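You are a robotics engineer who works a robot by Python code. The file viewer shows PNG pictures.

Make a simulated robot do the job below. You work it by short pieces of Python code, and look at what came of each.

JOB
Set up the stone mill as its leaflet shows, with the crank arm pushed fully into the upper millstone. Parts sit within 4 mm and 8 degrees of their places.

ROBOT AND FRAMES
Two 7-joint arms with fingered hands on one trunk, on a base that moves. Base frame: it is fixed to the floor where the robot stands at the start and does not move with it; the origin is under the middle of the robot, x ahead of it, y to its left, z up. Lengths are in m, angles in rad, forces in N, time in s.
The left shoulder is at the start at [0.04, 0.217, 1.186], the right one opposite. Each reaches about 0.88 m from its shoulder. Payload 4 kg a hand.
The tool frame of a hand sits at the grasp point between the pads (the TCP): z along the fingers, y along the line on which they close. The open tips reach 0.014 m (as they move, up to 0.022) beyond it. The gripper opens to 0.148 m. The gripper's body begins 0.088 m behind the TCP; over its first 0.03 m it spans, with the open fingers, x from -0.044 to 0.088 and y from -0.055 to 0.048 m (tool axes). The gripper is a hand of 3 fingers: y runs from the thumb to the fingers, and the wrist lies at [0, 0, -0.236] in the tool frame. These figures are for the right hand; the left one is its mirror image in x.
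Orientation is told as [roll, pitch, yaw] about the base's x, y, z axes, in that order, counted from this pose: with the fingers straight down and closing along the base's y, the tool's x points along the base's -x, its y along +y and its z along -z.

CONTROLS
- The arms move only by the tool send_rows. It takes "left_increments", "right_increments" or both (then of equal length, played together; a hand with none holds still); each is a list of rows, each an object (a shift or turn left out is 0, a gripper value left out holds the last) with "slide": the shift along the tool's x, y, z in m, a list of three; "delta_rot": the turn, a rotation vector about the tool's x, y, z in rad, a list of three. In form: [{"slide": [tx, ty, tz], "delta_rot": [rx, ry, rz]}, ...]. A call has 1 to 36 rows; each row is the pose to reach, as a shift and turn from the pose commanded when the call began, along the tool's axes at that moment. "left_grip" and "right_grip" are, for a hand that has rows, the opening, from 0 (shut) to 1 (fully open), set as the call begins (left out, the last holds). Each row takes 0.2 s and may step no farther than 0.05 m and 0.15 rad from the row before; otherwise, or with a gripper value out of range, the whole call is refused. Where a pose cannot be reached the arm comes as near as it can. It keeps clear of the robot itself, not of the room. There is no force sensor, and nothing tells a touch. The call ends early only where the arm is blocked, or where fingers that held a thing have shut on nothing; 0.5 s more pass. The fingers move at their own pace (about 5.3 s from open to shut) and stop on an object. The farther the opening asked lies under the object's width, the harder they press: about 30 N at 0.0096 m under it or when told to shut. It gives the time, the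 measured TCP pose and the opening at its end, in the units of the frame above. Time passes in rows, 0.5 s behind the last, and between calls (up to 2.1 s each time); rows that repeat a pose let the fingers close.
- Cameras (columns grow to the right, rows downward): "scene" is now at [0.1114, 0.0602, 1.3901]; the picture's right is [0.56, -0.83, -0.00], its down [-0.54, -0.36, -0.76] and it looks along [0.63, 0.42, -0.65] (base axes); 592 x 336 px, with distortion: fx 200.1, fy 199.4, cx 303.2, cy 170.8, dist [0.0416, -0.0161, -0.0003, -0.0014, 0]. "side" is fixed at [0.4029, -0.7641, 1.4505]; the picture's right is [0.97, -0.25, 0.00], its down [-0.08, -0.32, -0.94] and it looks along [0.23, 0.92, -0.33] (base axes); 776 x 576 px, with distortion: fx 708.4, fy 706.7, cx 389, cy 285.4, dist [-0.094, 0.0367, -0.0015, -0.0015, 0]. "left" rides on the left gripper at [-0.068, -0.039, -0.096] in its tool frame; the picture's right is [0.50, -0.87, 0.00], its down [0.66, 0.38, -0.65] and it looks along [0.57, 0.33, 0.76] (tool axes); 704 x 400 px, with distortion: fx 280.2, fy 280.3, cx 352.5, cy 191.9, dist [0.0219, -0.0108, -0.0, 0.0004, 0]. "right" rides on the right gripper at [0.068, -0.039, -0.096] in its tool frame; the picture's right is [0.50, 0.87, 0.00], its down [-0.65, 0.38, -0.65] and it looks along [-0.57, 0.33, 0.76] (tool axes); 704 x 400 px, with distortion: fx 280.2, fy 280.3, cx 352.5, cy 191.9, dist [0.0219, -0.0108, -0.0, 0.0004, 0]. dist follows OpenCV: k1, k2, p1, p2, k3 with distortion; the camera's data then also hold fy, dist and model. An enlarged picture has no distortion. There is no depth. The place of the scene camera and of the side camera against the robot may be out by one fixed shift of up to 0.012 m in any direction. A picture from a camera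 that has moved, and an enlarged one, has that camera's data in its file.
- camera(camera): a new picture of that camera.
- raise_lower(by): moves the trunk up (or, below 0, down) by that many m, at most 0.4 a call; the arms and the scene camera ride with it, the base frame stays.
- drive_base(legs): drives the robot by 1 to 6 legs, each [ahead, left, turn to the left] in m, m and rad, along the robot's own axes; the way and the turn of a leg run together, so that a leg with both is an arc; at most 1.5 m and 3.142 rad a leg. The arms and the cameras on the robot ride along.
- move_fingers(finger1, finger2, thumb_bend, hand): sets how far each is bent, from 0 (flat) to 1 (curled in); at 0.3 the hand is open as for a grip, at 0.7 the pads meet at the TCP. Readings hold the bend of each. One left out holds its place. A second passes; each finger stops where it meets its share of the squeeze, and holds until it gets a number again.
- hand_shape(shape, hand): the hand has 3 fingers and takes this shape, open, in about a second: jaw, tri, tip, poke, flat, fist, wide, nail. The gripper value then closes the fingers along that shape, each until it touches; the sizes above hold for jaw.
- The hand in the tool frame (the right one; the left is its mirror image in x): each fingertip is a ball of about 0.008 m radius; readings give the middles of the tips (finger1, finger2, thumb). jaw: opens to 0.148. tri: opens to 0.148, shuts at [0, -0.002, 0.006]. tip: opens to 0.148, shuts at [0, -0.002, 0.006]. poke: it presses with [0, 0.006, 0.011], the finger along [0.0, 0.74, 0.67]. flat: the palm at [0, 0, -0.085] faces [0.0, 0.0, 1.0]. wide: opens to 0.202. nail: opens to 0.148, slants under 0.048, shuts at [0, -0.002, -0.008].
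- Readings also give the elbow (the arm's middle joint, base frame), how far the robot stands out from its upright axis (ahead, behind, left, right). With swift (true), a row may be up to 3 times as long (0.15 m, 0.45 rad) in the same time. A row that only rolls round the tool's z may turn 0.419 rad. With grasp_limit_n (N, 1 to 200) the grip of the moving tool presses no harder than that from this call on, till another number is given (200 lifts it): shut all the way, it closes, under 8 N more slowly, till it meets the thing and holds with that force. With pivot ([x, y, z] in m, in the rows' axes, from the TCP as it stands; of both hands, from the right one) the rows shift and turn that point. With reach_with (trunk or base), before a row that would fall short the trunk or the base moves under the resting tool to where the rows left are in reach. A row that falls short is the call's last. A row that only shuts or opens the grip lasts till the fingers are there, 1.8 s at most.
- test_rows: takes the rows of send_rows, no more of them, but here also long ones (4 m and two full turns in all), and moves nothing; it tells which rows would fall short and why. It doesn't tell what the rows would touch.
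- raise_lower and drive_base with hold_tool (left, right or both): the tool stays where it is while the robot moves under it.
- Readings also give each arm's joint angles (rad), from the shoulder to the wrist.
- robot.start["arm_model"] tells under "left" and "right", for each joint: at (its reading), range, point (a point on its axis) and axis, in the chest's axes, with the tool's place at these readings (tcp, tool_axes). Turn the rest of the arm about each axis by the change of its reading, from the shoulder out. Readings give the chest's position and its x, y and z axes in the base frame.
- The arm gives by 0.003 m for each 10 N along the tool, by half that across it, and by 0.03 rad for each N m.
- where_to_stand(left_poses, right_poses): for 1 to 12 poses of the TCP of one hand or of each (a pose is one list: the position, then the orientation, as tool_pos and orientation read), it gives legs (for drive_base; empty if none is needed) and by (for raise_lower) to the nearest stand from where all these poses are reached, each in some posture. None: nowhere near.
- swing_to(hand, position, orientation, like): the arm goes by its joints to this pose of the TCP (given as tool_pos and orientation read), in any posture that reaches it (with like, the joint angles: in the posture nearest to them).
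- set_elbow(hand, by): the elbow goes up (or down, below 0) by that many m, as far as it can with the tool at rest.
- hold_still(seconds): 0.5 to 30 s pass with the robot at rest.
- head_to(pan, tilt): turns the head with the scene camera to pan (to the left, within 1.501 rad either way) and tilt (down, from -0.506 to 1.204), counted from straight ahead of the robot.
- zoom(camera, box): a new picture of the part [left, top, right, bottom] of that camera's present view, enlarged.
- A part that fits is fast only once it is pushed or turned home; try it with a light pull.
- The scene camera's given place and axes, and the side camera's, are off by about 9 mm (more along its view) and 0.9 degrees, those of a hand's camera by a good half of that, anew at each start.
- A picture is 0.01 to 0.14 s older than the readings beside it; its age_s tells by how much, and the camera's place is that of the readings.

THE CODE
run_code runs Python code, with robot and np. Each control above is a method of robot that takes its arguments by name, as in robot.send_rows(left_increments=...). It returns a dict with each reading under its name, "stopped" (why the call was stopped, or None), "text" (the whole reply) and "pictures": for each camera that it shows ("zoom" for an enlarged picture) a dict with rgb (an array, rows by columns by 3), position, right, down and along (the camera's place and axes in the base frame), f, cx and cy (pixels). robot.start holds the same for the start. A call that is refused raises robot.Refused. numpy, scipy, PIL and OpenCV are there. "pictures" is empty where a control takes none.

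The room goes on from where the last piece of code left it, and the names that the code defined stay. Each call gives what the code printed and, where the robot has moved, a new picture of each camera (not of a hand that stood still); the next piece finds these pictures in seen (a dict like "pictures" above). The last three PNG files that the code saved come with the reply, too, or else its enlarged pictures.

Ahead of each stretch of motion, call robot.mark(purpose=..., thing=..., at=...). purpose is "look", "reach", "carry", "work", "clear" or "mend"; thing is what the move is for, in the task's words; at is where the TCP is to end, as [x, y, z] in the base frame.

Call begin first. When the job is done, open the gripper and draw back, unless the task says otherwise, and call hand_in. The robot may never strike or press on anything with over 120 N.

Request:
begin()

```text
The code runs in /workdir/runs/start0.
time: 0.0
left_tool_pos: [0.3552, 0.3836, 1.2159]
left_orientation: [-0.004, 0.001, -0.002]
left_width: 0.1479
left_shape: jaw
left_bend: [0.3, 0.3, 0.3]
left_fingertips: [[-0.071, 0.0406, 0.0062], [0.0706, 0.0415, 0.0054], [0.0001, -0.0824, 0.0058]]
left_joint angles: [-0.187, 2.18, 0.586, 1.845, -1.611, 2.094, -1.724]
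left_elbow: [0.105, 0.508, 1.3991]
right_tool_pos: [0.3812, 0.041, 1.155]
right_orientation: [-0.002, 0.003, -0.001]
right_width: 0.1478
right_shape: jaw
right_bend: [0.3, 0.3, 0.3]
right_fingertips: [[0.0709, 0.041, 0.0063], [-0.0706, 0.0415, 0.0055], [0.0005, -0.0823, 0.006]]
right_joint angles: [2.183, 0.141, -1.646, 1.716, -1.543, 1.82, 2.531]
right_elbow: [0.3389, -0.2401, 1.3946]
trunk travel left (down, up): [-0.357, 0.149]
robot x, y, heading: [0.0005, 0.0008, 0.002]
stands out: [0.464, 0.276, 0.59, 0.289]
chest position: [0.0029, 0.0018, 1.1848]
chest axes: [[1.0, 0.0, -0.0035], [0.0, 1.0, -0.0018], [0.0035, 0.0018, 1.0]]
head pan, tilt: [0.588, 0.7]
at 0 s; pictures: scene, right, left, side
```

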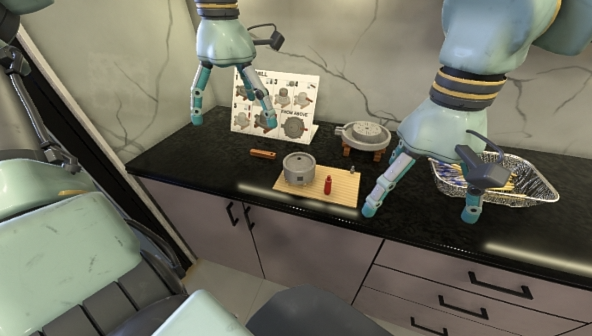

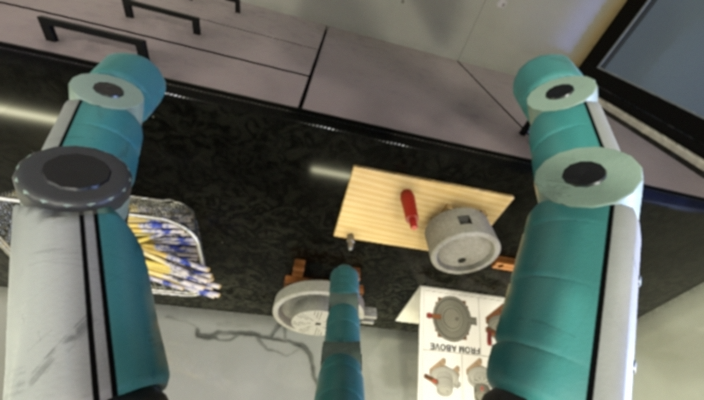

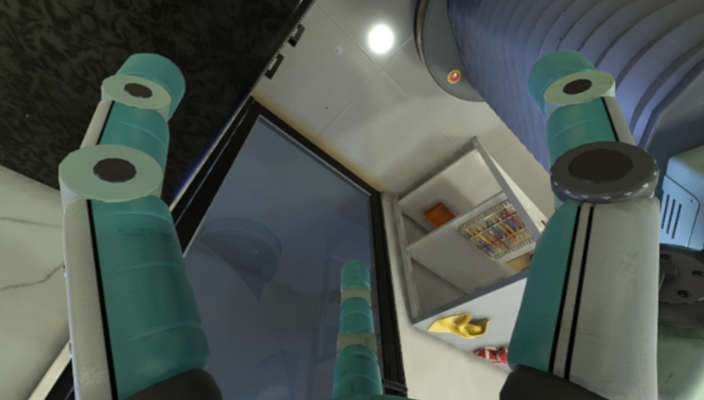

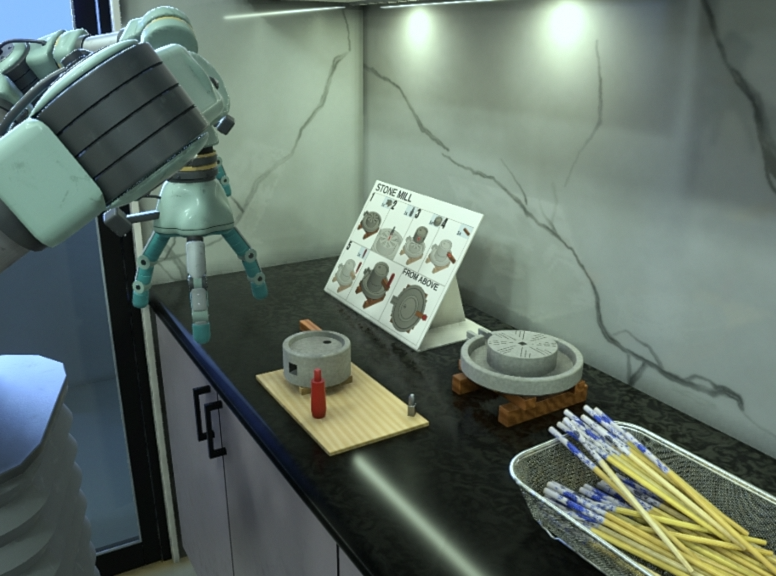

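```python
from PIL import Image
import cv2
def save(p,name): Image.fromarray(p['rgb']).save(name)
r=robot.zoom(camera='side',box=[315,170,495,355]); p=r['pictures']['zoom']; print(p['rgb'].shape, {k:v for k,v in p.items() if k!='rgb'}); save(p,'a.png')
r=robot.zoom(camera='scene',box=[225,60,325,150]); p=r['pictures']['zoom']; save(p,'b.png')
r=robot.zoom(camera='side',box=[250,300,440,460]); p=r['pictures']['zoom']; save(p,'c.png')
print(robot.start.keys())
print(robot.start['arm_model'])
```

```text
(577, 776, 3) {'position': array([ 0.4029, -0.7641,  1.4505]), 'right': array([ 0.9689, -0.2475,  0.    ]), 'down': array([-0.0809, -0.3168, -0.945 ]), 'along': array([ 0.2339,  0.9156, -0.327 ]), 'f': 2195.6, 'cx': 337.7, 'cy': 359.9, 'age_s': 0.049}
dict_keys(['stopped', 'text', 'time', 'left_tool_pos', 'left_orientation', 'left_width', 'left_shape', 'left_bend', 'left_fingertips', 'left_joint angles', 'left_elbow', 'right_tool_pos', 'right_orientation', 'right_width', 'right_shape', 'right_bend', 'right_fingertips', 'right_joint angles', 'right_elbow', 'trunk travel left (down, up)', 'robot x, y, heading', 'stands out', 'chest position', 'chest axes', 'head pan, tilt', 'pictures', 'arm_model'])
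{'left': {'at': [-0.1871, 2.17992, 0.58591, 1.84551, -1.61007, 2.0944, -1.72386], 'range': [[-1.15192, 2.96706], [-0.40143, 2.56563], [-2.56563, 2.56563], [0.03491, 2.51327], [-2.86234, 2.86234], [-2.86234, 2.86234], [-3.00197, 3.00197]], 'point': [[0.0358, 0.1443, 0.0012], [0.0358, 0.2144, 0.0013], [0.0473, 0.3042, 0.0631], [0.1011, 0.5041, 0.2161], [0.1861, 0.4783, 0.2463], [0.3448, 0.3788, 0.2707], [0.3451, 0.3788, 0.2157]], 'axis': [[0.0, -1.0, -0.0018], [0.9832, 0.0003, -0.1826], [-0.1045, -0.8191, -0.564], [0.4188, 0.4781, -0.772], [-0.8399, 0.5271, -0.1292], [-0.1357, 0.8552, 0.5002], [-0.0059, -0.0009, 1.0]], 'slides': [False, False, False, False, False, False, False], 'tcp': [0.3461, 0.379, 0.0351], 'tool_axes': [[-1.0, -0.0008, -0.0059], [-0.0008, 1.0, 0.0009], [0.0059, 0.0009, -1.0]]}, 'right': {'at': [2.18288, 0.14067, -1.64654, 1.71566, -1.54287, 1.82038, 2.53038], 'range': [[-1.15192, 2.96706], [-0.40143, 2.56563], [-2.56563, 2.56563], [0.03491, 2.51327], [-2.86234, 2.86234], [-2.86234, 2.86234], [-3.00197, 3.00197]], 'point': [[0.0358, -0.1485, 0.0007], [0.0358, -0.2187, 0.0006], [0.1244, -0.2342, 0.0632], [0.3358, -0.2406, 0.2099], [0.364, -0.1519, 0.2215], [0.3715, 0.0365, 0.2098], [0.3718, 0.0367, 0.1548]], 'axis': [[0.0, -1.0, -0.0018], [0.5774, 0.0015, -0.8164], [0.8084, -0.1412, 0.5715], [-0.5671, 0.0735, 0.8204], [0.0395, 0.9973, -0.0621], [-0.7061, 0.4982, -0.5032], [0.0062, 0.0026, -1.0]], 'slides': [False, False, False, False, False, False, False], 'tcp': [0.373, 0.0371, -0.0259], 'tool_axes': [[-1.0, -0.0001, -0.0062], [-0.0002, 1.0, 0.0026], [0.0062, 0.0026, -1.0]]}}
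at 0 s; pictures: a.png, b.png, c.png
```

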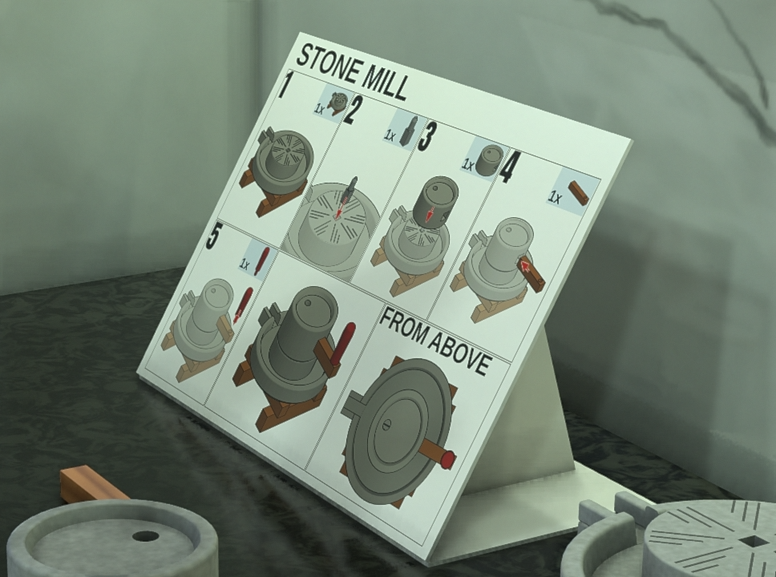

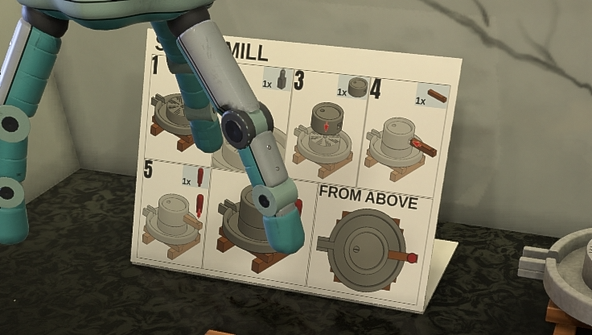

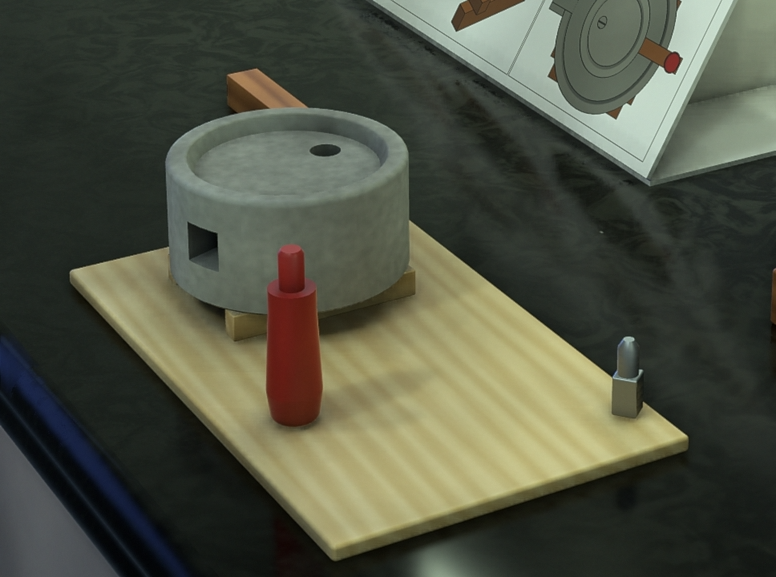

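```python
def Z(cam,box,name=None):
    r=robot.zoom(camera=cam,box=box); p=r['pictures']['zoom']
    if name: save(p,name)
    return p
Z('side',[355,190,425,265],'a.png');Z('side',[400,200,480,280],'b.png');Z('side',[325,240,440,340],'c.png')
```

```text
at 0 s; pictures: a.png, b.png, c.png
```

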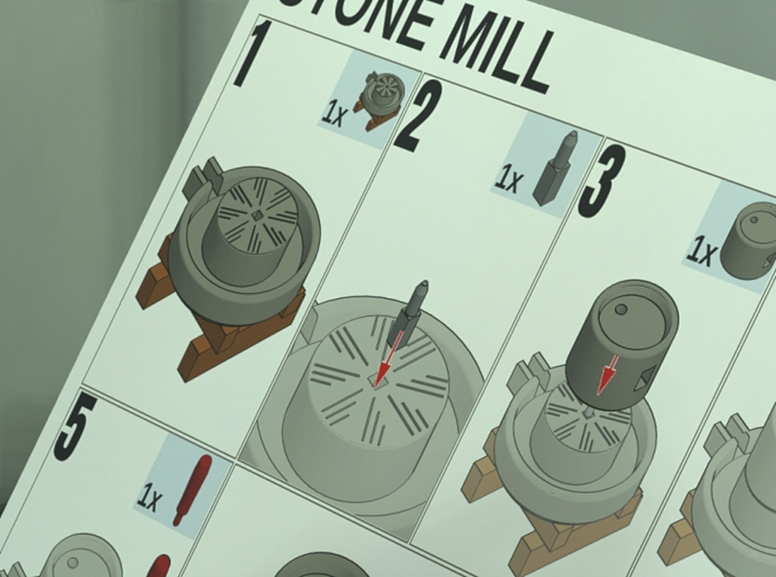

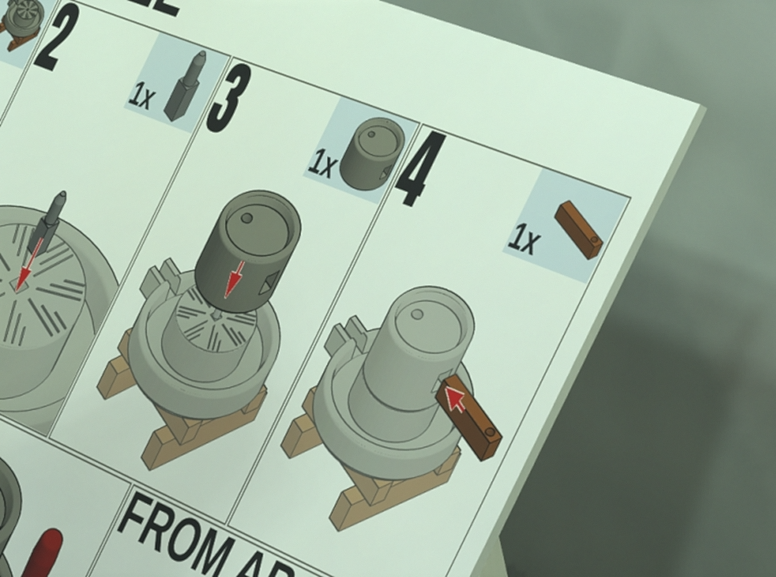

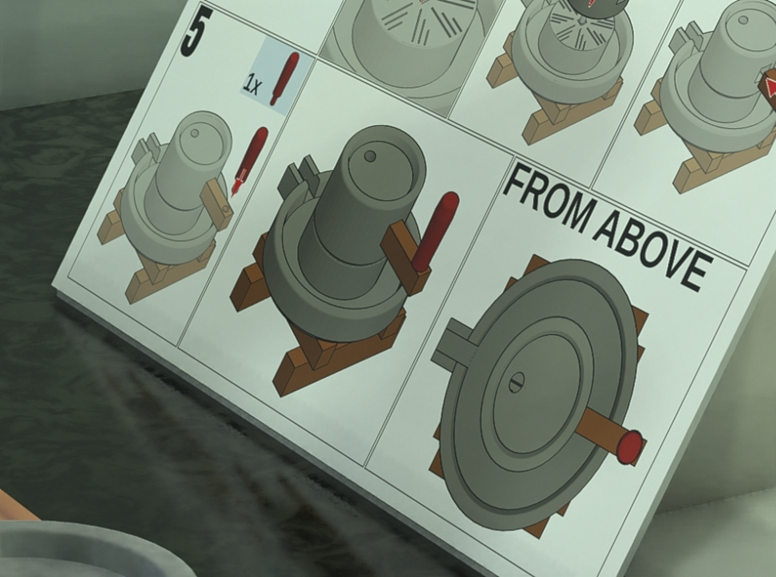

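```python
Z('scene',[240,135,330,200],'a.png');Z('scene',[315,110,405,200],'b.png');Z('side',[445,315,595,435],'c.png')
```

```text
at 0 s; pictures: a.png, b.png, c.png
```

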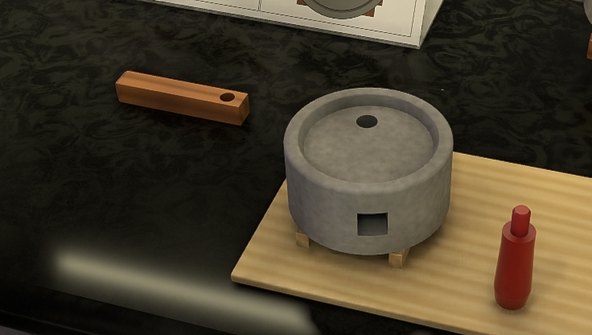

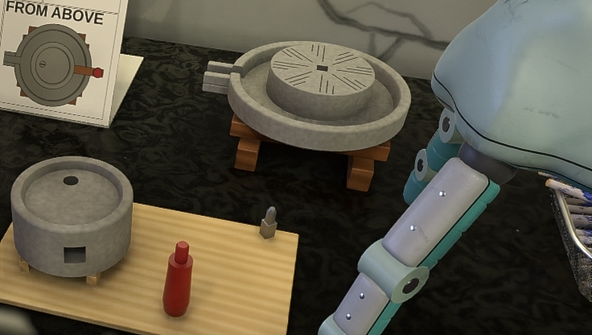

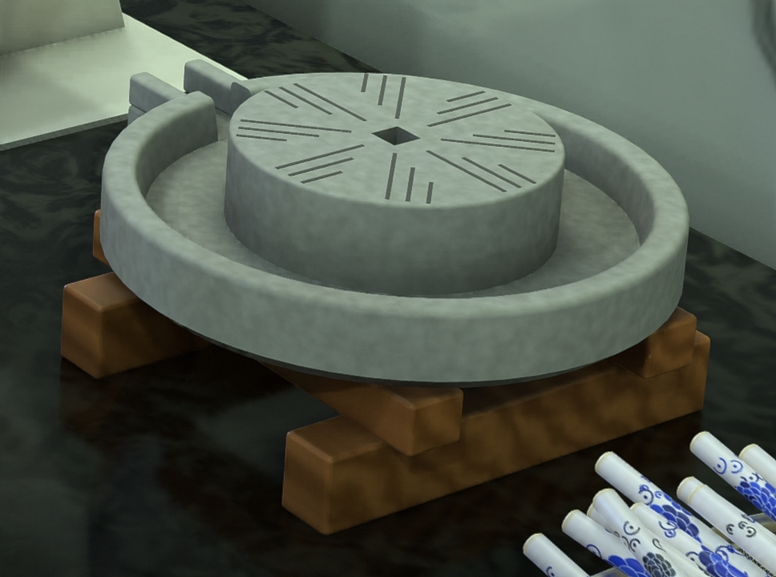

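```python
Z('right',[400,180,540,290],'a.png');Z('right',[260,220,400,345],'b.png');Z('right',[410,280,510,400],'c.png')
```

```text
at 0 s; pictures: a.png, b.png, c.png
```

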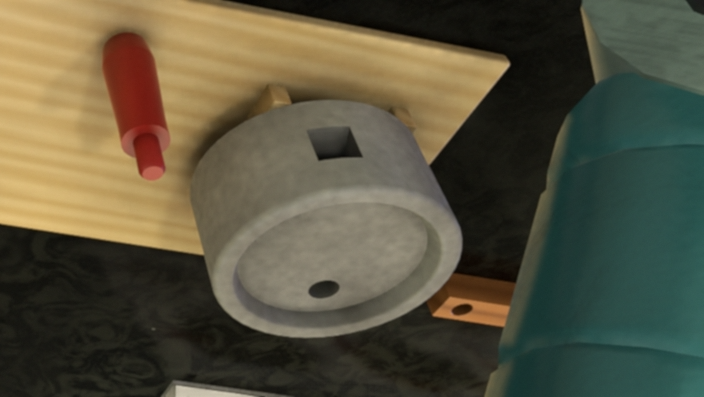

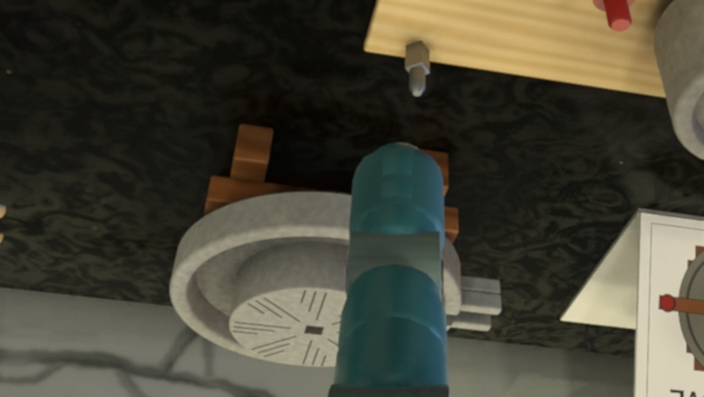

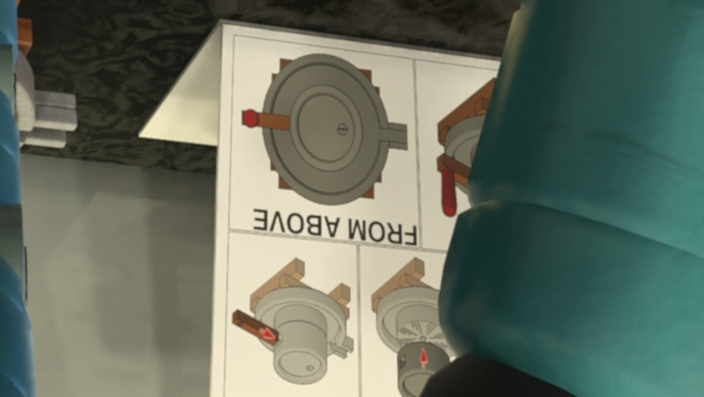

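```python
from scipy.spatial.transform import Rotation as Rot
from scipy.optimize import least_squares
from PIL import ImageDraw
np.set_printoptions(precision=4,suppress=True,linewidth=160)
P={}
def ZZ(key,cam,box,show=True):
    p=Z(cam,box, key+'.png' if show else None); p['cam']=cam; P[key]=p; return p
def ray(p,u,v):
    if 'dist' in p and p.get('dist') is not None:
        K=np.array([[p['f'],0,p['cx']],[0,p.get('fy',p['f']),p['cy']],[0,0,1]])
        x,y=cv2.undistortPoints(np.array([[[u,v]]],float),K,np.array(p['dist'],float))[0,0]
    else: x,y=(u-p['cx'])/p['f'],(v-p['cy'])/p['f']
    d=x*np.array(p['right'])+y*np.array(p['down'])+np.array(p['along'])
    return np.array(p['position'],float),d/np.linalg.norm(d)
def tri(*rs):
    A=np.zeros((3,3));b=np.zeros(3)
    for o,d in rs:
        M=np.eye(3)-np.outer(d,d);A+=M;b+=M@o
    X=np.linalg.solve(A,b)
    return X,[round(float(np.linalg.norm(np.cross(X-o,d))),4) for o,d in rs]
def onz(r,z):
    o,d=r; return o+d*(z-o[2])/d[2]
ZZ('sd1','side',[250,300,440,460]);ZZ('sc1','scene',[265,140,375,215]);ZZ('rt1','right',[325,155,525,280])
print({k:v for k,v in robot.start['pictures']['scene'].items() if k!='rgb'})
print({k:v for k,v in robot.start['pictures']['right'].items() if k!='rgb'})
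for k in P: print(k,{a:v for a,v in P[k].items() if a!='rgb'})
```

```text
{'position': array([0.1114, 0.0602, 1.3901]), 'right': array([ 0.5552, -0.8317, -0.0005]), 'down': array([-0.5381, -0.3587, -0.7628]), 'along': array([ 0.6343,  0.4237, -0.6467]), 'f': 200.1, 'cx': 303.2, 'cy': 170.8, 'fy': 199.4, 'dist': array([ 0.0416, -0.0161, -0.0003, -0.0014,  0.    ]), 'model': 'radial', 'age_s': 0.049}
{'position': array([0.3155, 0.0016, 1.2522]), 'right': array([-0.5001,  0.866 , -0.0001]), 'down': array([0.6559, 0.3789, 0.6529]), 'along': array([ 0.5654,  0.3264, -0.7575]), 'f': 280.2, 'cx': 352.5, 'cy': 191.9, 'fy': 280.3, 'dist': array([ 0.0219, -0.0108, -0.    ,  0.0004,  0.    ]), 'model': 'radial', 'age_s': 0.031}
sd1 {'position': array([ 0.4029, -0.7641,  1.4505]), 'right': array([ 0.9689, -0.2475,  0.    ]), 'down': array([-0.0809, -0.3168, -0.945 ]), 'along': array([ 0.2339,  0.9156, -0.327 ]), 'f': 2522.3, 'cx': 545.8, 'cy': -52.3, 'age_s': 0.049, 'cam': 'side'}
sc1 {'position': array([0.1114, 0.0602, 1.3901]), 'right': array([ 0.5552, -0.8317, -0.0005]), 'down': array([-0.5381, -0.3587, -0.7628]), 'along': array([ 0.6343,  0.4237, -0.6467]), 'f': 890.4, 'cx': 221.5, 'cy': 137.4, 'age_s': 0.049, 'cam': 'scene'}
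rt1 {'position': array([0.3155, 0.0016, 1.2522]), 'right': array([-0.5001,  0.866 , -0.0001]), 'down': array([0.6559, 0.3789, 0.6529]), 'along': array([ 0.5654,  0.3264, -0.7575]), 'f': 891.3, 'cx': 123.3, 'cy': 117.3, 'age_s': 0.031, 'cam': 'right'}
at 0 s; pictures: sd1.png, sc1.png, rt1.png
```

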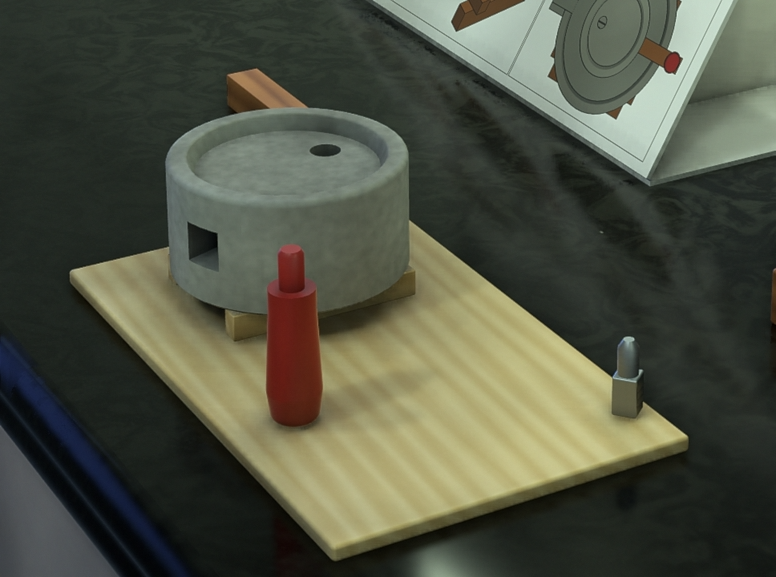

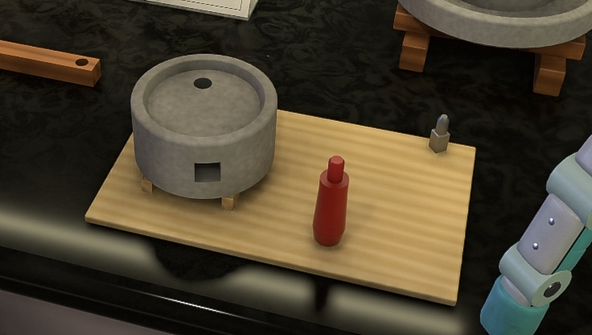

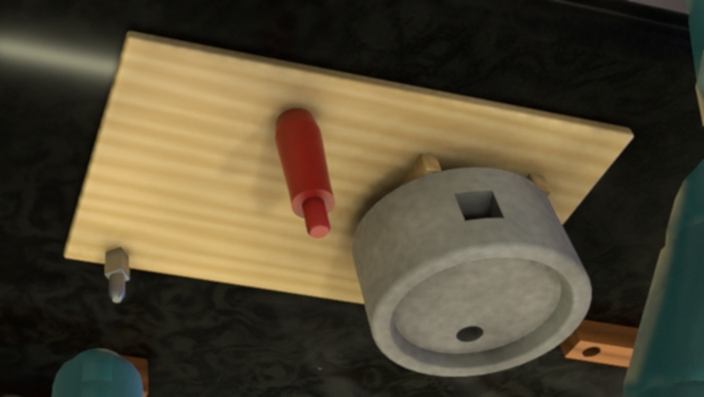

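```python
obs={
'bNL':{'sd1':(69,272),'sc1':(85,217),'rt1':(634,133)},
'bNR':{'sd1':(334,552),'sc1':(457,301),'rt1':(127,36)},
'bFR':{'sd1':(689,438),'sc1':(476,147),'rt1':(64,257)},
'hTop':{'sd1':(291,249),'sc1':(337,159),'rt1':(319,231)},
'pinTop':{'sd1':(628,338),'sc1':(444,115),'rt1':(117,300)},
'feed':{'sd1':(324.5,150),'sc1':(203,83),'rt1':(470,334)},
'sqTL':{'sd1':(188,222),'sc1':(194,163),'rt1':(504,217)},
'sqTR':{'sd1':(218,233),'sc1':(220,163),'rt1':(464,220)},
'sqBL':{'sd1':(189,259),'sc1':(195,182),'rt1':(492,191)},
'sqBR':{'sd1':(219,271),'sc1':(220,181),'rt1':(455,194)},
'armhole':{'sc1':(82,62),'rt1':(592,351)},
}
for k,o in obs.items():
    print(k,*tri(*[ray(P[c],*uv) for c,uv in o.items()]))
ZZ('sd2','side',[445,315,595,435]);ZZ('sc2','scene',[325,110,405,170]);ZZ('rt2','right',[265,255,385,345])
```

```text
bNL [0.4609 0.423  0.8779] [0.0076, 0.0093, 0.0038]
bNR [0.5492 0.1434 0.873 ] [0.0081, 0.0102, 0.0045]
bFR [0.7199 0.1958 0.8739] [0.0082, 0.0098, 0.0046]
hTop [0.5495 0.2512 0.9603] [0.0062, 0.0083, 0.0041]
pinTop [0.6984 0.2233 0.9125] [0.0075, 0.0093, 0.0046]
feed [0.5887 0.3956 0.9437] [0.007, 0.0083, 0.0035]
sqTL [0.5149 0.3533 0.9311] [0.0068, 0.0085, 0.0038]
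sqTR [0.5272 0.3372 0.9308] [0.0063, 0.008, 0.0041]
sqBL [0.5147 0.3526 0.9119] [0.0071, 0.0084, 0.0037]
sqBR [0.5271 0.3376 0.9111] [0.007, 0.0084, 0.0037]
armhole [0.6203 0.5634 0.8834] [0.0053, 0.0053]
at 0 s; pictures: sd2.png, sc2.png, rt2.png
```

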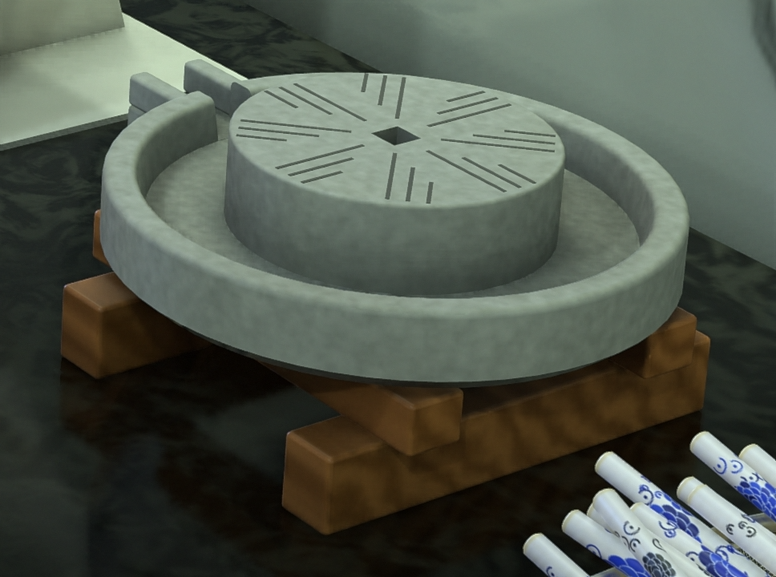

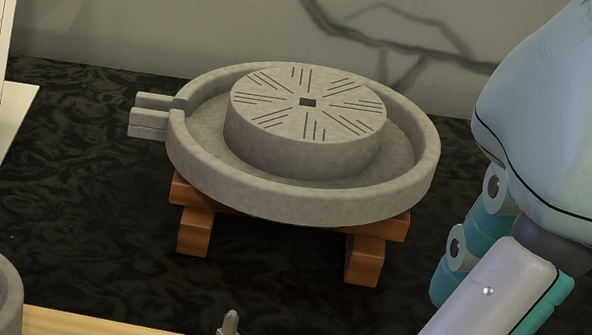

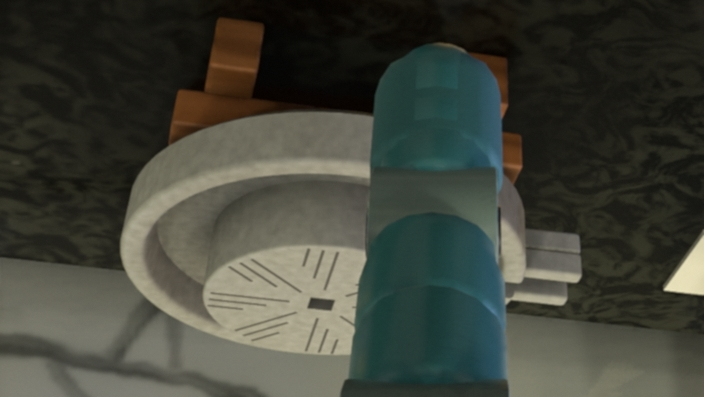

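```python
obs.update({
'hole':{'sd2':(396,135.5),'sc2':(308.5,102),'rt2':(321,304)},
'legNR_tl':{'sd2':(286,432),'sc2':(349,252),'rt2':(256,70)},
'legNR_tr':{'sd2':(331,461),'sc2':(385,257),'rt2':(208,66)},
})
for k in ['hole','legNR_tl','legNR_tr']:
    print(k,*tri(*[ray(P[c],*uv) for c,uv in obs[k].items()]))
ZZ('sd3','side',[100,190,290,350]);ZZ('sc3','scene',[345,135,505,230]);ZZ('sc4','scene',[175,60,295,135])
```

```text
hole [0.904 0.257 0.967] [0.0078, 0.0088, 0.0043]
legNR_tl [0.8352 0.1831 0.8946] [0.0081, 0.0104, 0.0064]
legNR_tr [0.8414 0.1592 0.8961] [0.0085, 0.0099, 0.0054]
at 0 s; pictures: sd3.png, sc3.png, sc4.png
```

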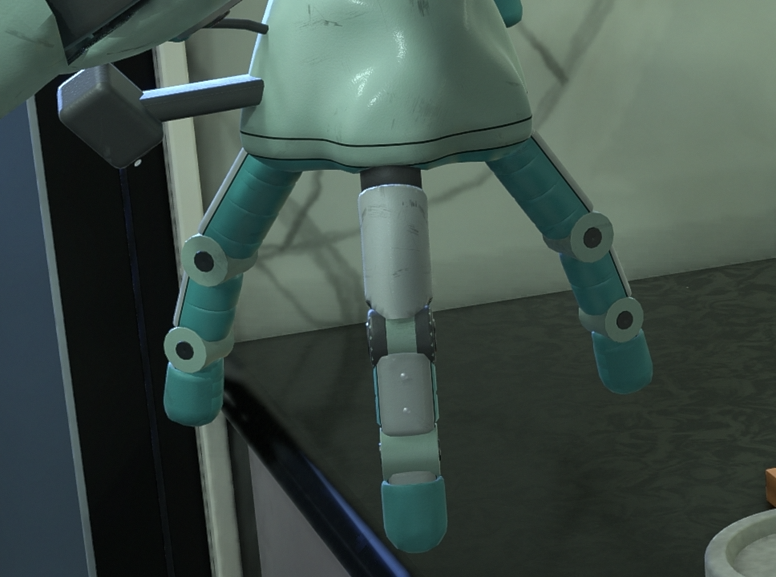

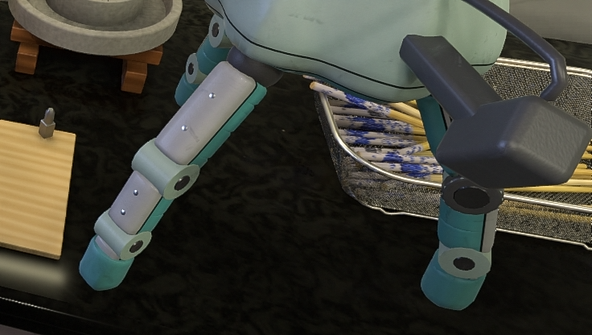

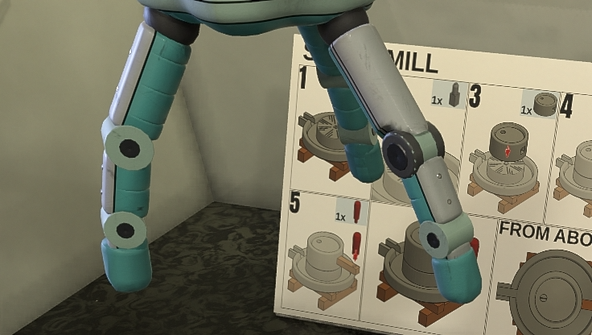

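```python
R0=np.diag([-1.,1,-1])
def RofO(o): return Rot.from_euler('xyz',o).as_matrix()@R0
def OofR(R): return Rot.from_matrix(R@R0.T).as_euler('xyz')
def pose(r,h): return np.array(r[h+'_tool_pos'],float),RofO(r[h+'_orientation'])
def camR(p):
    M=np.array([p['right'],p['down'],p['along']],float).T
    U,_,Vt=np.linalg.svd(M); return U@Vt
def proj(p,X):
    X=np.atleast_2d(X); c=(X-np.array(p['position']))@camR(p)
    x=c[:,0]/c[:,2];y=c[:,1]/c[:,2]
    if p.get('dist') is not None:
        k1,k2,p1,p2,k3=p['dist']; r2=x*x+y*y; s=1+k1*r2+k2*r2*r2
        x,y=x*s+2*p1*x*y+p2*(r2+2*x*x), y*s+p1*(r2+2*y*y)+2*p2*x*y
    return np.stack([p['f']*x+p['cx'],p.get('fy',p['f'])*y+p['cy']],1)
def tips(r,h):
    t,R=pose(r,h); return t+np.array(r[h+'_fingertips'])@R.T
S0=robot.start
for k,h in (('sd3','right'),('sc3','right'),('sc4','left')):
    p=P[k]; im=Image.fromarray(p['rgb']); d=ImageDraw.Draw(im)
    T=tips(S0,h); uv=proj(p,T)
    for X,(u,v) in zip(T,uv):
        rr=0.008*p['f']/((X-p['position'])@p['along'])
        d.ellipse([u-rr,v-rr,u+rr,v+rr],outline='red'); print(k,u,v,rr)
    im.save(k+'.png')
r=robot.camera(camera='scene'); print(r['text']); print(r.keys())
```

```text
sd3 201.3194317412433 415.733946210144 23.5913929184808
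sd3 623.3338512388382 379.1935886017519 22.703633052362978
sd3 416.49094814397995 535.0171657019742 26.610317779355555
sc3 97.87752510187286 293.2413644530826 19.344932970985397
sc3 190.05161214445633 112.32474991714183 14.793835130506778
sc3 456.16907675655693 313.2808719974073 19.884658992620558
sc4 352.9664449788278 183.7110203062299 15.25399028130613
sc4 107.84648237188122 287.59380492190576 18.856152239314675
sc4 439.6492678907532 299.2480628406296 19.261416443840737
taken
dict_keys(['stopped', 'text', 'taken', 'pictures'])
at 0 s; pictures: sd3.png, sc3.png, sc4.png
```

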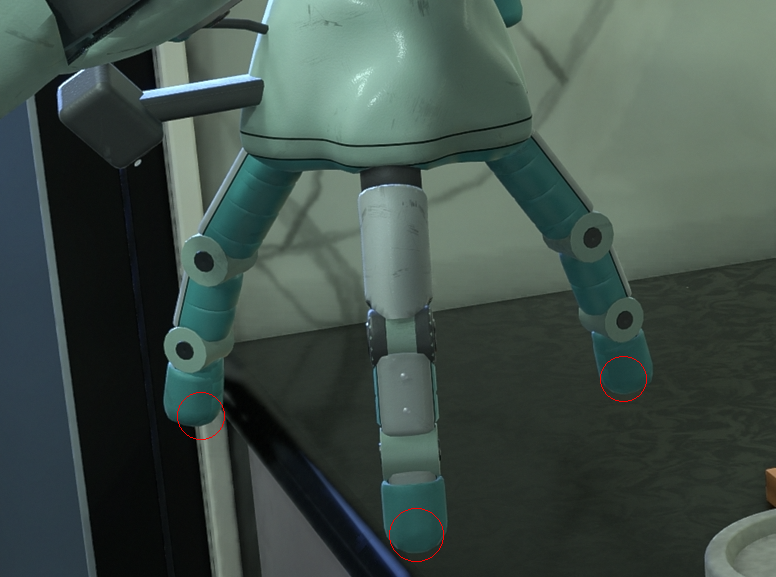

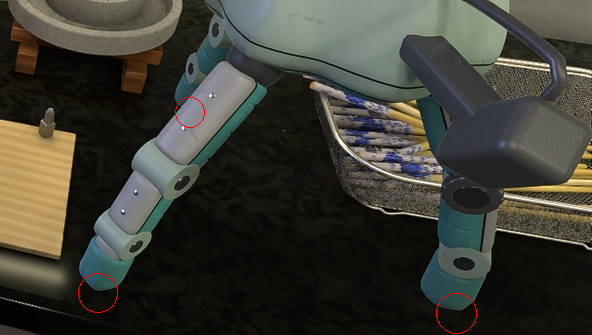

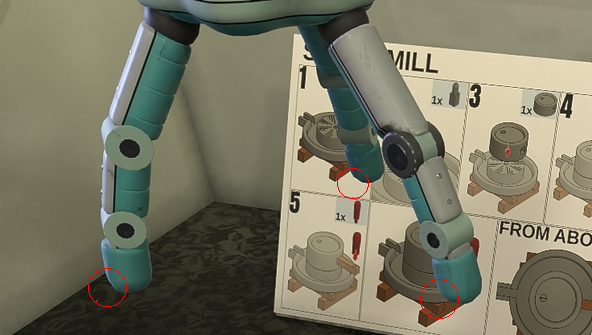

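```python
ZZ('sd4','side',[315,170,495,355]);ZZ('sc5','scene',[225,60,325,150]);ZZ('rt3','right',[385,270,515,400])
```

```text
at 0 s; pictures: sd4.png, sc5.png, rt3.png
```

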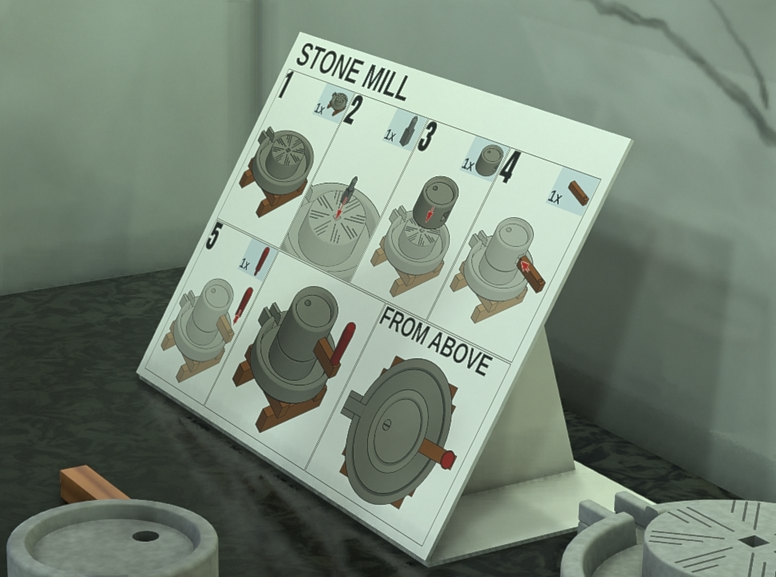

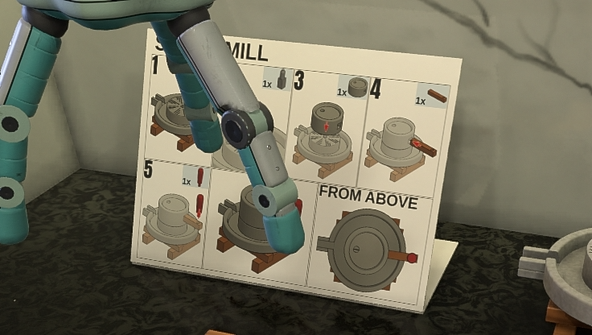

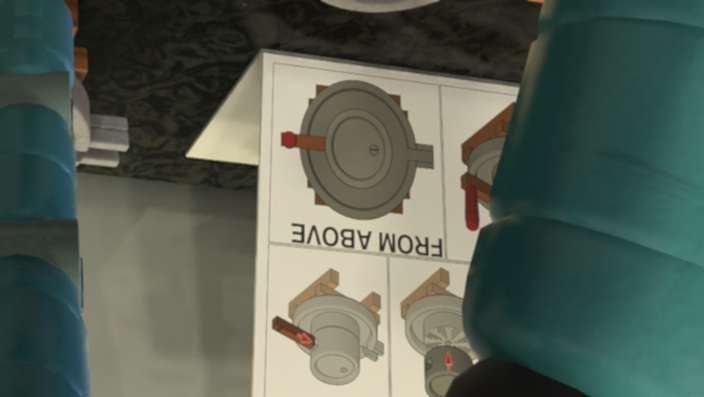

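```python
ZZ('sd5','side',[0,280,400,576]);ZZ('sc6','scene',[115,140,435,336]);ZZ('lf1','left',[180,0,560,215])
```

```text
at 0 s; pictures: sd5.png, sc6.png, lf1.png
```

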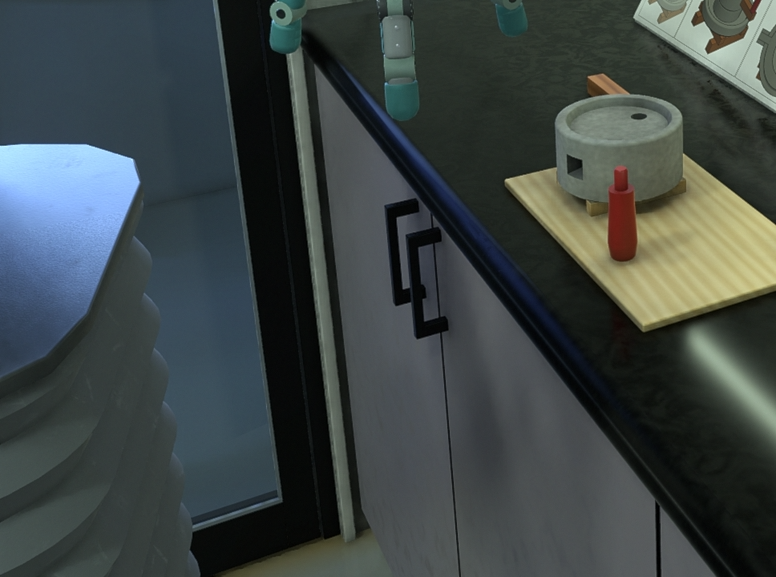

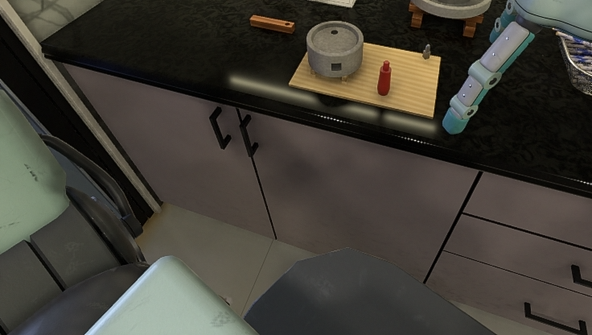

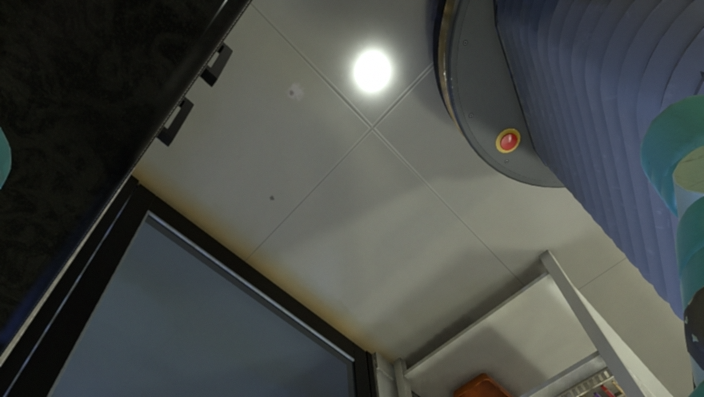

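```python
for k in P: P[k].setdefault('st',0)
obs.update({
'lfTL':{'sd4':(300,32),'sc5':(147.5,28)},
'lfTR':{'sd4':(631,139),'sc5':(461.5,59)},
'lfBR':{'sd4':(425,561),'sc5':(422.5,311),'rt3':(264,53)},
'lfBL':{'sd4':(136.5,372),'sc5':(131,262)},
'lfX':{'sd4':(385,303),'sc5':(318.5,183),'rt3':(445,260)},
'lfX2':{'sd4':(511,362),'sc5':(433,198),'rt3':(269,242)},
'lfFeed':{'sd4':(386.5,425),'sc5':(355.5,249),'rt3':(374,150)},
})
known={}
T=tips(S0,'right');TL=tips(S0,'left')
obs.update({'rf1':{'sd3':(193,400),'sc3':(102,268)},'rf2':{'sd3':(624,368)},'rth':{'sd3':(415,523),'sc3':(449,285)},
 'lf1':{'sc4':(365,166)},'lf2':{'sc4':(128,270)},'lth':{'sc4':(458,281)}})
for n,X in zip(['rf1','rf2','rth','lf1','lf2','lth'],list(T)+list(TL)): known[n]=(X,0.0015)
CAMS=['side','scene','right','left']
CAL={c:np.zeros(6) for c in CAMS}; STN={}
def corr(p,cal=None,stn=None):
    cal=CAL if cal is None else cal; stn=STN if stn is None else stn
    c=cal[p['cam']]+stn.get((p['cam'],p.get('st')),0); R=camR(p)
    q={k:v for k,v in p.items()}; q['position']=np.array(p['position'])+R@c[:3]
    R2=R@Rot.from_rotvec(c[3:]).as_matrix(); q['right'],q['down'],q['along']=R2.T
    return q
samez=[['bNL','bNR','bFR'],['lfBR','lfBL'],['lfTL','lfTR'],['legNR_tl','legNR_tr']]
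PT={}
def BA(verbose=True,spos=0.0005,srot=0.0015):
    global CAL,STN
    names=[n for n in obs if len(obs[n])>1 or n in known]
    sts=sorted({(P[k]['cam'],P[k]['st']) for n in names for k in obs[n] if P[k]['cam']!='side'})
    X0=[known[n][0] if n in known else tri(*[ray(corr(P[c]),*uv) for c,uv in obs[n].items()])[0] for n in names]
    x0=np.concatenate([CAL[c] for c in CAMS]+[np.zeros(6) for s in sts]+X0)
    bypic={}
    for i,n in enumerate(names):
        for k,uv in obs[n].items(): bypic.setdefault(k,[]).append((i,uv))
    def un(x):
        return {c:x[6*i:6*i+6] for i,c in enumerate(CAMS)},{s:x[24+6*i:30+6*i] for i,s in enumerate(sts)},x[24+6*len(sts):].reshape(-1,3)
    def res(x,rep=False):
        cal,stn,X=un(x); out=[]
        for k,l in bypic.items():
            e=proj(corr(P[k],cal,stn),X[[i for i,_ in l]])-np.array([uv for _,uv in l])
            if rep:
                for (i,_),ee in zip(l,e):
                    if np.linalg.norm(ee)>2.5: print('  big',k,names[i],ee.round(1))
            out.append(e.ravel()/1.2)
        for c in CAMS:
            s=1 if c in('side','scene') else 0.55
            out.append(cal[c]/(s*np.array([.007,.007,.01,.01,.01,.01])))
        for s in sts: out.append(stn[s]/np.array([spos]*3+[srot]*3))
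        for i,n in enumerate(names):
            if n in known: out.append((X[i]-known[n][0])/known[n][1])
        for g in samez:
            z=np.array([X[names.index(n),2] for n in g if n in names]); out.append((z-z.mean())/0.0005)
        return np.concatenate(out)
    s=least_squares(res,x0,loss='soft_l1',f_scale=2,x_scale=0.001)
    CAL,STN,X=un(s.x); res(s.x,True)
    C=np.linalg.inv(s.jac.T@s.jac); sd=np.sqrt(np.diag(C)); sc,_,sX=un(sd)
    for i,n in enumerate(names):
        PT[n]=X[i]
        if verbose: print(n,X[i],sX[i])
    for c in CAMS: print(c,CAL[c],sc[c])
    print('cost',s.cost)
BA()
def cr(k,u,v): return ray(corr(P[k]),u,v)
```

```text
big sc2 legNR_tl [ 2.6 -0.2]
bNL [0.4592 0.4311 0.865 ] [0.0022 0.0028 0.0026]
bNR [0.5466 0.1443 0.8647] [0.0021 0.0017 0.0026]
bFR [0.7184 0.1974 0.8651] [0.0032 0.0022 0.0027]
hTop [0.5479 0.2545 0.9514] [0.0021 0.0018 0.0021]
pinTop [0.6967 0.225  0.9042] [0.003  0.0022 0.0027]
feed [0.5879 0.4014 0.9332] [0.0026 0.0027 0.0025]
sqTL [0.5135 0.3589 0.9205] [0.0022 0.0023 0.0023]
sqTR [0.5258 0.3421 0.9207] [0.0022 0.0022 0.0023]
sqBL [0.5132 0.3581 0.9011] [0.0022 0.0023 0.0024]
sqBR [0.5257 0.3427 0.9006] [0.0022 0.0023 0.0024]
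armhole [0.6058 0.556  0.8805] [0.0039 0.0052 0.0041]
hole [0.9031 0.2591 0.959 ] [0.0045 0.0028 0.003 ]
legNR_tl [0.8328 0.1831 0.8878] [0.0039 0.0025 0.0031]
legNR_tr [0.8397 0.16   0.8883] [0.004  0.0024 0.0031]
lfTL [0.8044 0.9216 1.1244] [0.0056 0.0081 0.003 ]
lfTR [0.9249 0.5201 1.1243] [0.0053 0.0044 0.003 ]
lfBR [0.7815 0.4778 0.8643] [0.0044 0.0041 0.0037]
lfBL [0.6611 0.8787 0.8644] [0.0046 0.0075 0.0037]
lfX [0.8003 0.6476 0.9844] [0.0048 0.0054 0.0033]
lfX2 [0.8445 0.5056 0.9844] [0.0047 0.0041 0.0031]
lfFeed [0.7838 0.581  0.9193] [0.0045 0.0048 0.0034]
rf1 [0.3096 0.0824 1.1494] [0.0009 0.001  0.0009]
rf2 [0.4528 0.0825 1.1495] [0.0011 0.0014 0.001 ]
rth [ 0.3813 -0.0419  1.1494] [0.001  0.0012 0.0009]
lf1 [0.4262 0.4242 1.2096] [0.0012 0.0013 0.0011]
lf2 [0.2841 0.4252 1.2099] [0.0011 0.0014 0.0011]
lth [0.3554 0.3004 1.2101] [0.0012 0.0012 0.001 ]
side [-0.0045  0.0032  0.0053  0.0011  0.0048 -0.0087] [0.0032 0.0024 0.0058 0.0028 0.0037 0.0034]
scene [-0.0075  0.0036 -0.0094 -0.0155  0.0055 -0.0007] [0.0021 0.0019 0.0016 0.0044 0.0044 0.0029]
right [ 0.0051 -0.0012  0.0028  0.0064  0.0025 -0.001 ] [0.0017 0.0015 0.0019 0.0042 0.0036 0.003 ]
left [ 0. -0. -0. -0. -0.  0.] [0.0039 0.0039 0.0055 0.0055 0.0055 0.0055]
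cost 14.704038229009393
at 0 s; pictures: none, as the robot has not moved
```

```python
a=PT['bNL']-PT['bNR']; print('board',np.linalg.norm(a),np.degrees(np.arctan2(a[1],a[0]))-90)
a=PT['lfBL']-PT['lfBR']; print('leaflet',np.linalg.norm(a),np.degrees(np.arctan2(a[1],a[0]))-90)
th=np.radians(16.9); N=np.array([np.cos(th),np.sin(th),0]); Lw=np.array([-np.sin(th),np.cos(th),0])
def nl(X): return np.array([X@N,X@Lw,X[2]])
for n in ['bNL','bNR','bFR','hTop','pinTop','feed','armhole','hole','lfBR','lfTR','lfBL']: print(n,nl(PT[n]))
print('edge')
for k,uv in (('sd5',(440,222)),('sd5',(657,497)),('sc6',(44,56)),('sc6',(481,170)),('lf1',(250,0)),('lf1',(133,175))):
    print(k,nl(onz(cr(k,*uv),0.84)))
print('handles',nl(tri(cr('sd5',410,236),cr('sc6',241,126))[0]),nl(tri(cr('sd5',388,206),cr('sc6',211,119))[0]))
print('base plate top', [onz(cr('lf1',*uv),0.2) for uv in ((435,30),(437,90),(470,150),(530,185))])
print('cover',tri(cr('sd5',135,160),cr('sc6',300,260)),tri(cr('sd5',140,188),cr('sc6',349,248)))
print('wall',nl(onz(cr('sc2',100,66),0.859)),nl(onz(cr('sd2',740,258),0.859)), 'left wall',nl(onz(cr('sc5',80,168),0.859)))
H=PT['hole']
for yaw in (0,0.3,1.87,-1.27):
    print(robot.where_to_stand(right_poses=[[H[0],H[1],1.0,0,0,yaw],[H[0],H[1],1.06,0,0,yaw]])['text'])
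```

```text
board 0.29978324723357397 16.964063272141615
leaflet 0.4186000265091534 16.72319908622751
bNL [0.5646 0.279  0.865 ]
bNR [ 0.565  -0.0208  0.8647]
bFR [ 0.7447 -0.02    0.8651]
hTop [0.5983 0.0842 0.9514]
pinTop [0.7321 0.0128 0.9042]
feed [0.6792 0.2132 0.9332]
armhole [0.7413 0.3559 0.8805]
hole [ 0.9394 -0.0146  0.959 ]
lfBR [0.8867 0.23   0.8643]
lfTR [1.0361 0.2288 1.1243]
lfBL [0.888  0.6486 0.8644]
edge
sd5 [0.4968 0.2745 0.84  ]
sd5 [ 0.4956 -0.1775  0.84  ]
sc6 [0.5034 0.8874 0.84  ]
sc6 [ 0.4922 -0.1141  0.84  ]
lf1 [0.5034 0.2827 0.84  ]
lf1 [0.4988 0.4628 0.84  ]
handles [0.4922 0.3675 0.7818] [0.4903 0.4394 0.7835]
base plate top [array([0.1621, 0.2478, 0.2   ]), array([0.0651, 0.2824, 0.2   ]), array([-0.0791,  0.2654,  0.2   ]), array([-0.2186,  0.1763,  0.2   ])]
cover (array([0.1843, 0.16  , 1.0377]), [0.0097, 0.0097]) (array([0.2054, 0.1224, 1.039 ]), [0.003, 0.003])
wall [1.1425 0.1803 0.859 ] [ 1.1374 -0.0076  0.859 ] left wall [1.1486 0.9098 0.859 ]
legs: [[0.225, 0.0, 0.0], [0.0, 0.0, 1.571]]
by: 0.0
legs: [[0.225, 0.0, 0.0], [0.0, 0.0, 1.571]]
by: 0.0
legs: [[0.225, 0.0, 0.0], [0.0, 0.0, 1.571]]
by: 0.0
legs: [[0.225, 0.0, 0.0], [0.0, 0.0, 1.571]]
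by: 0.0
at 0 s; pictures: scene, side
```

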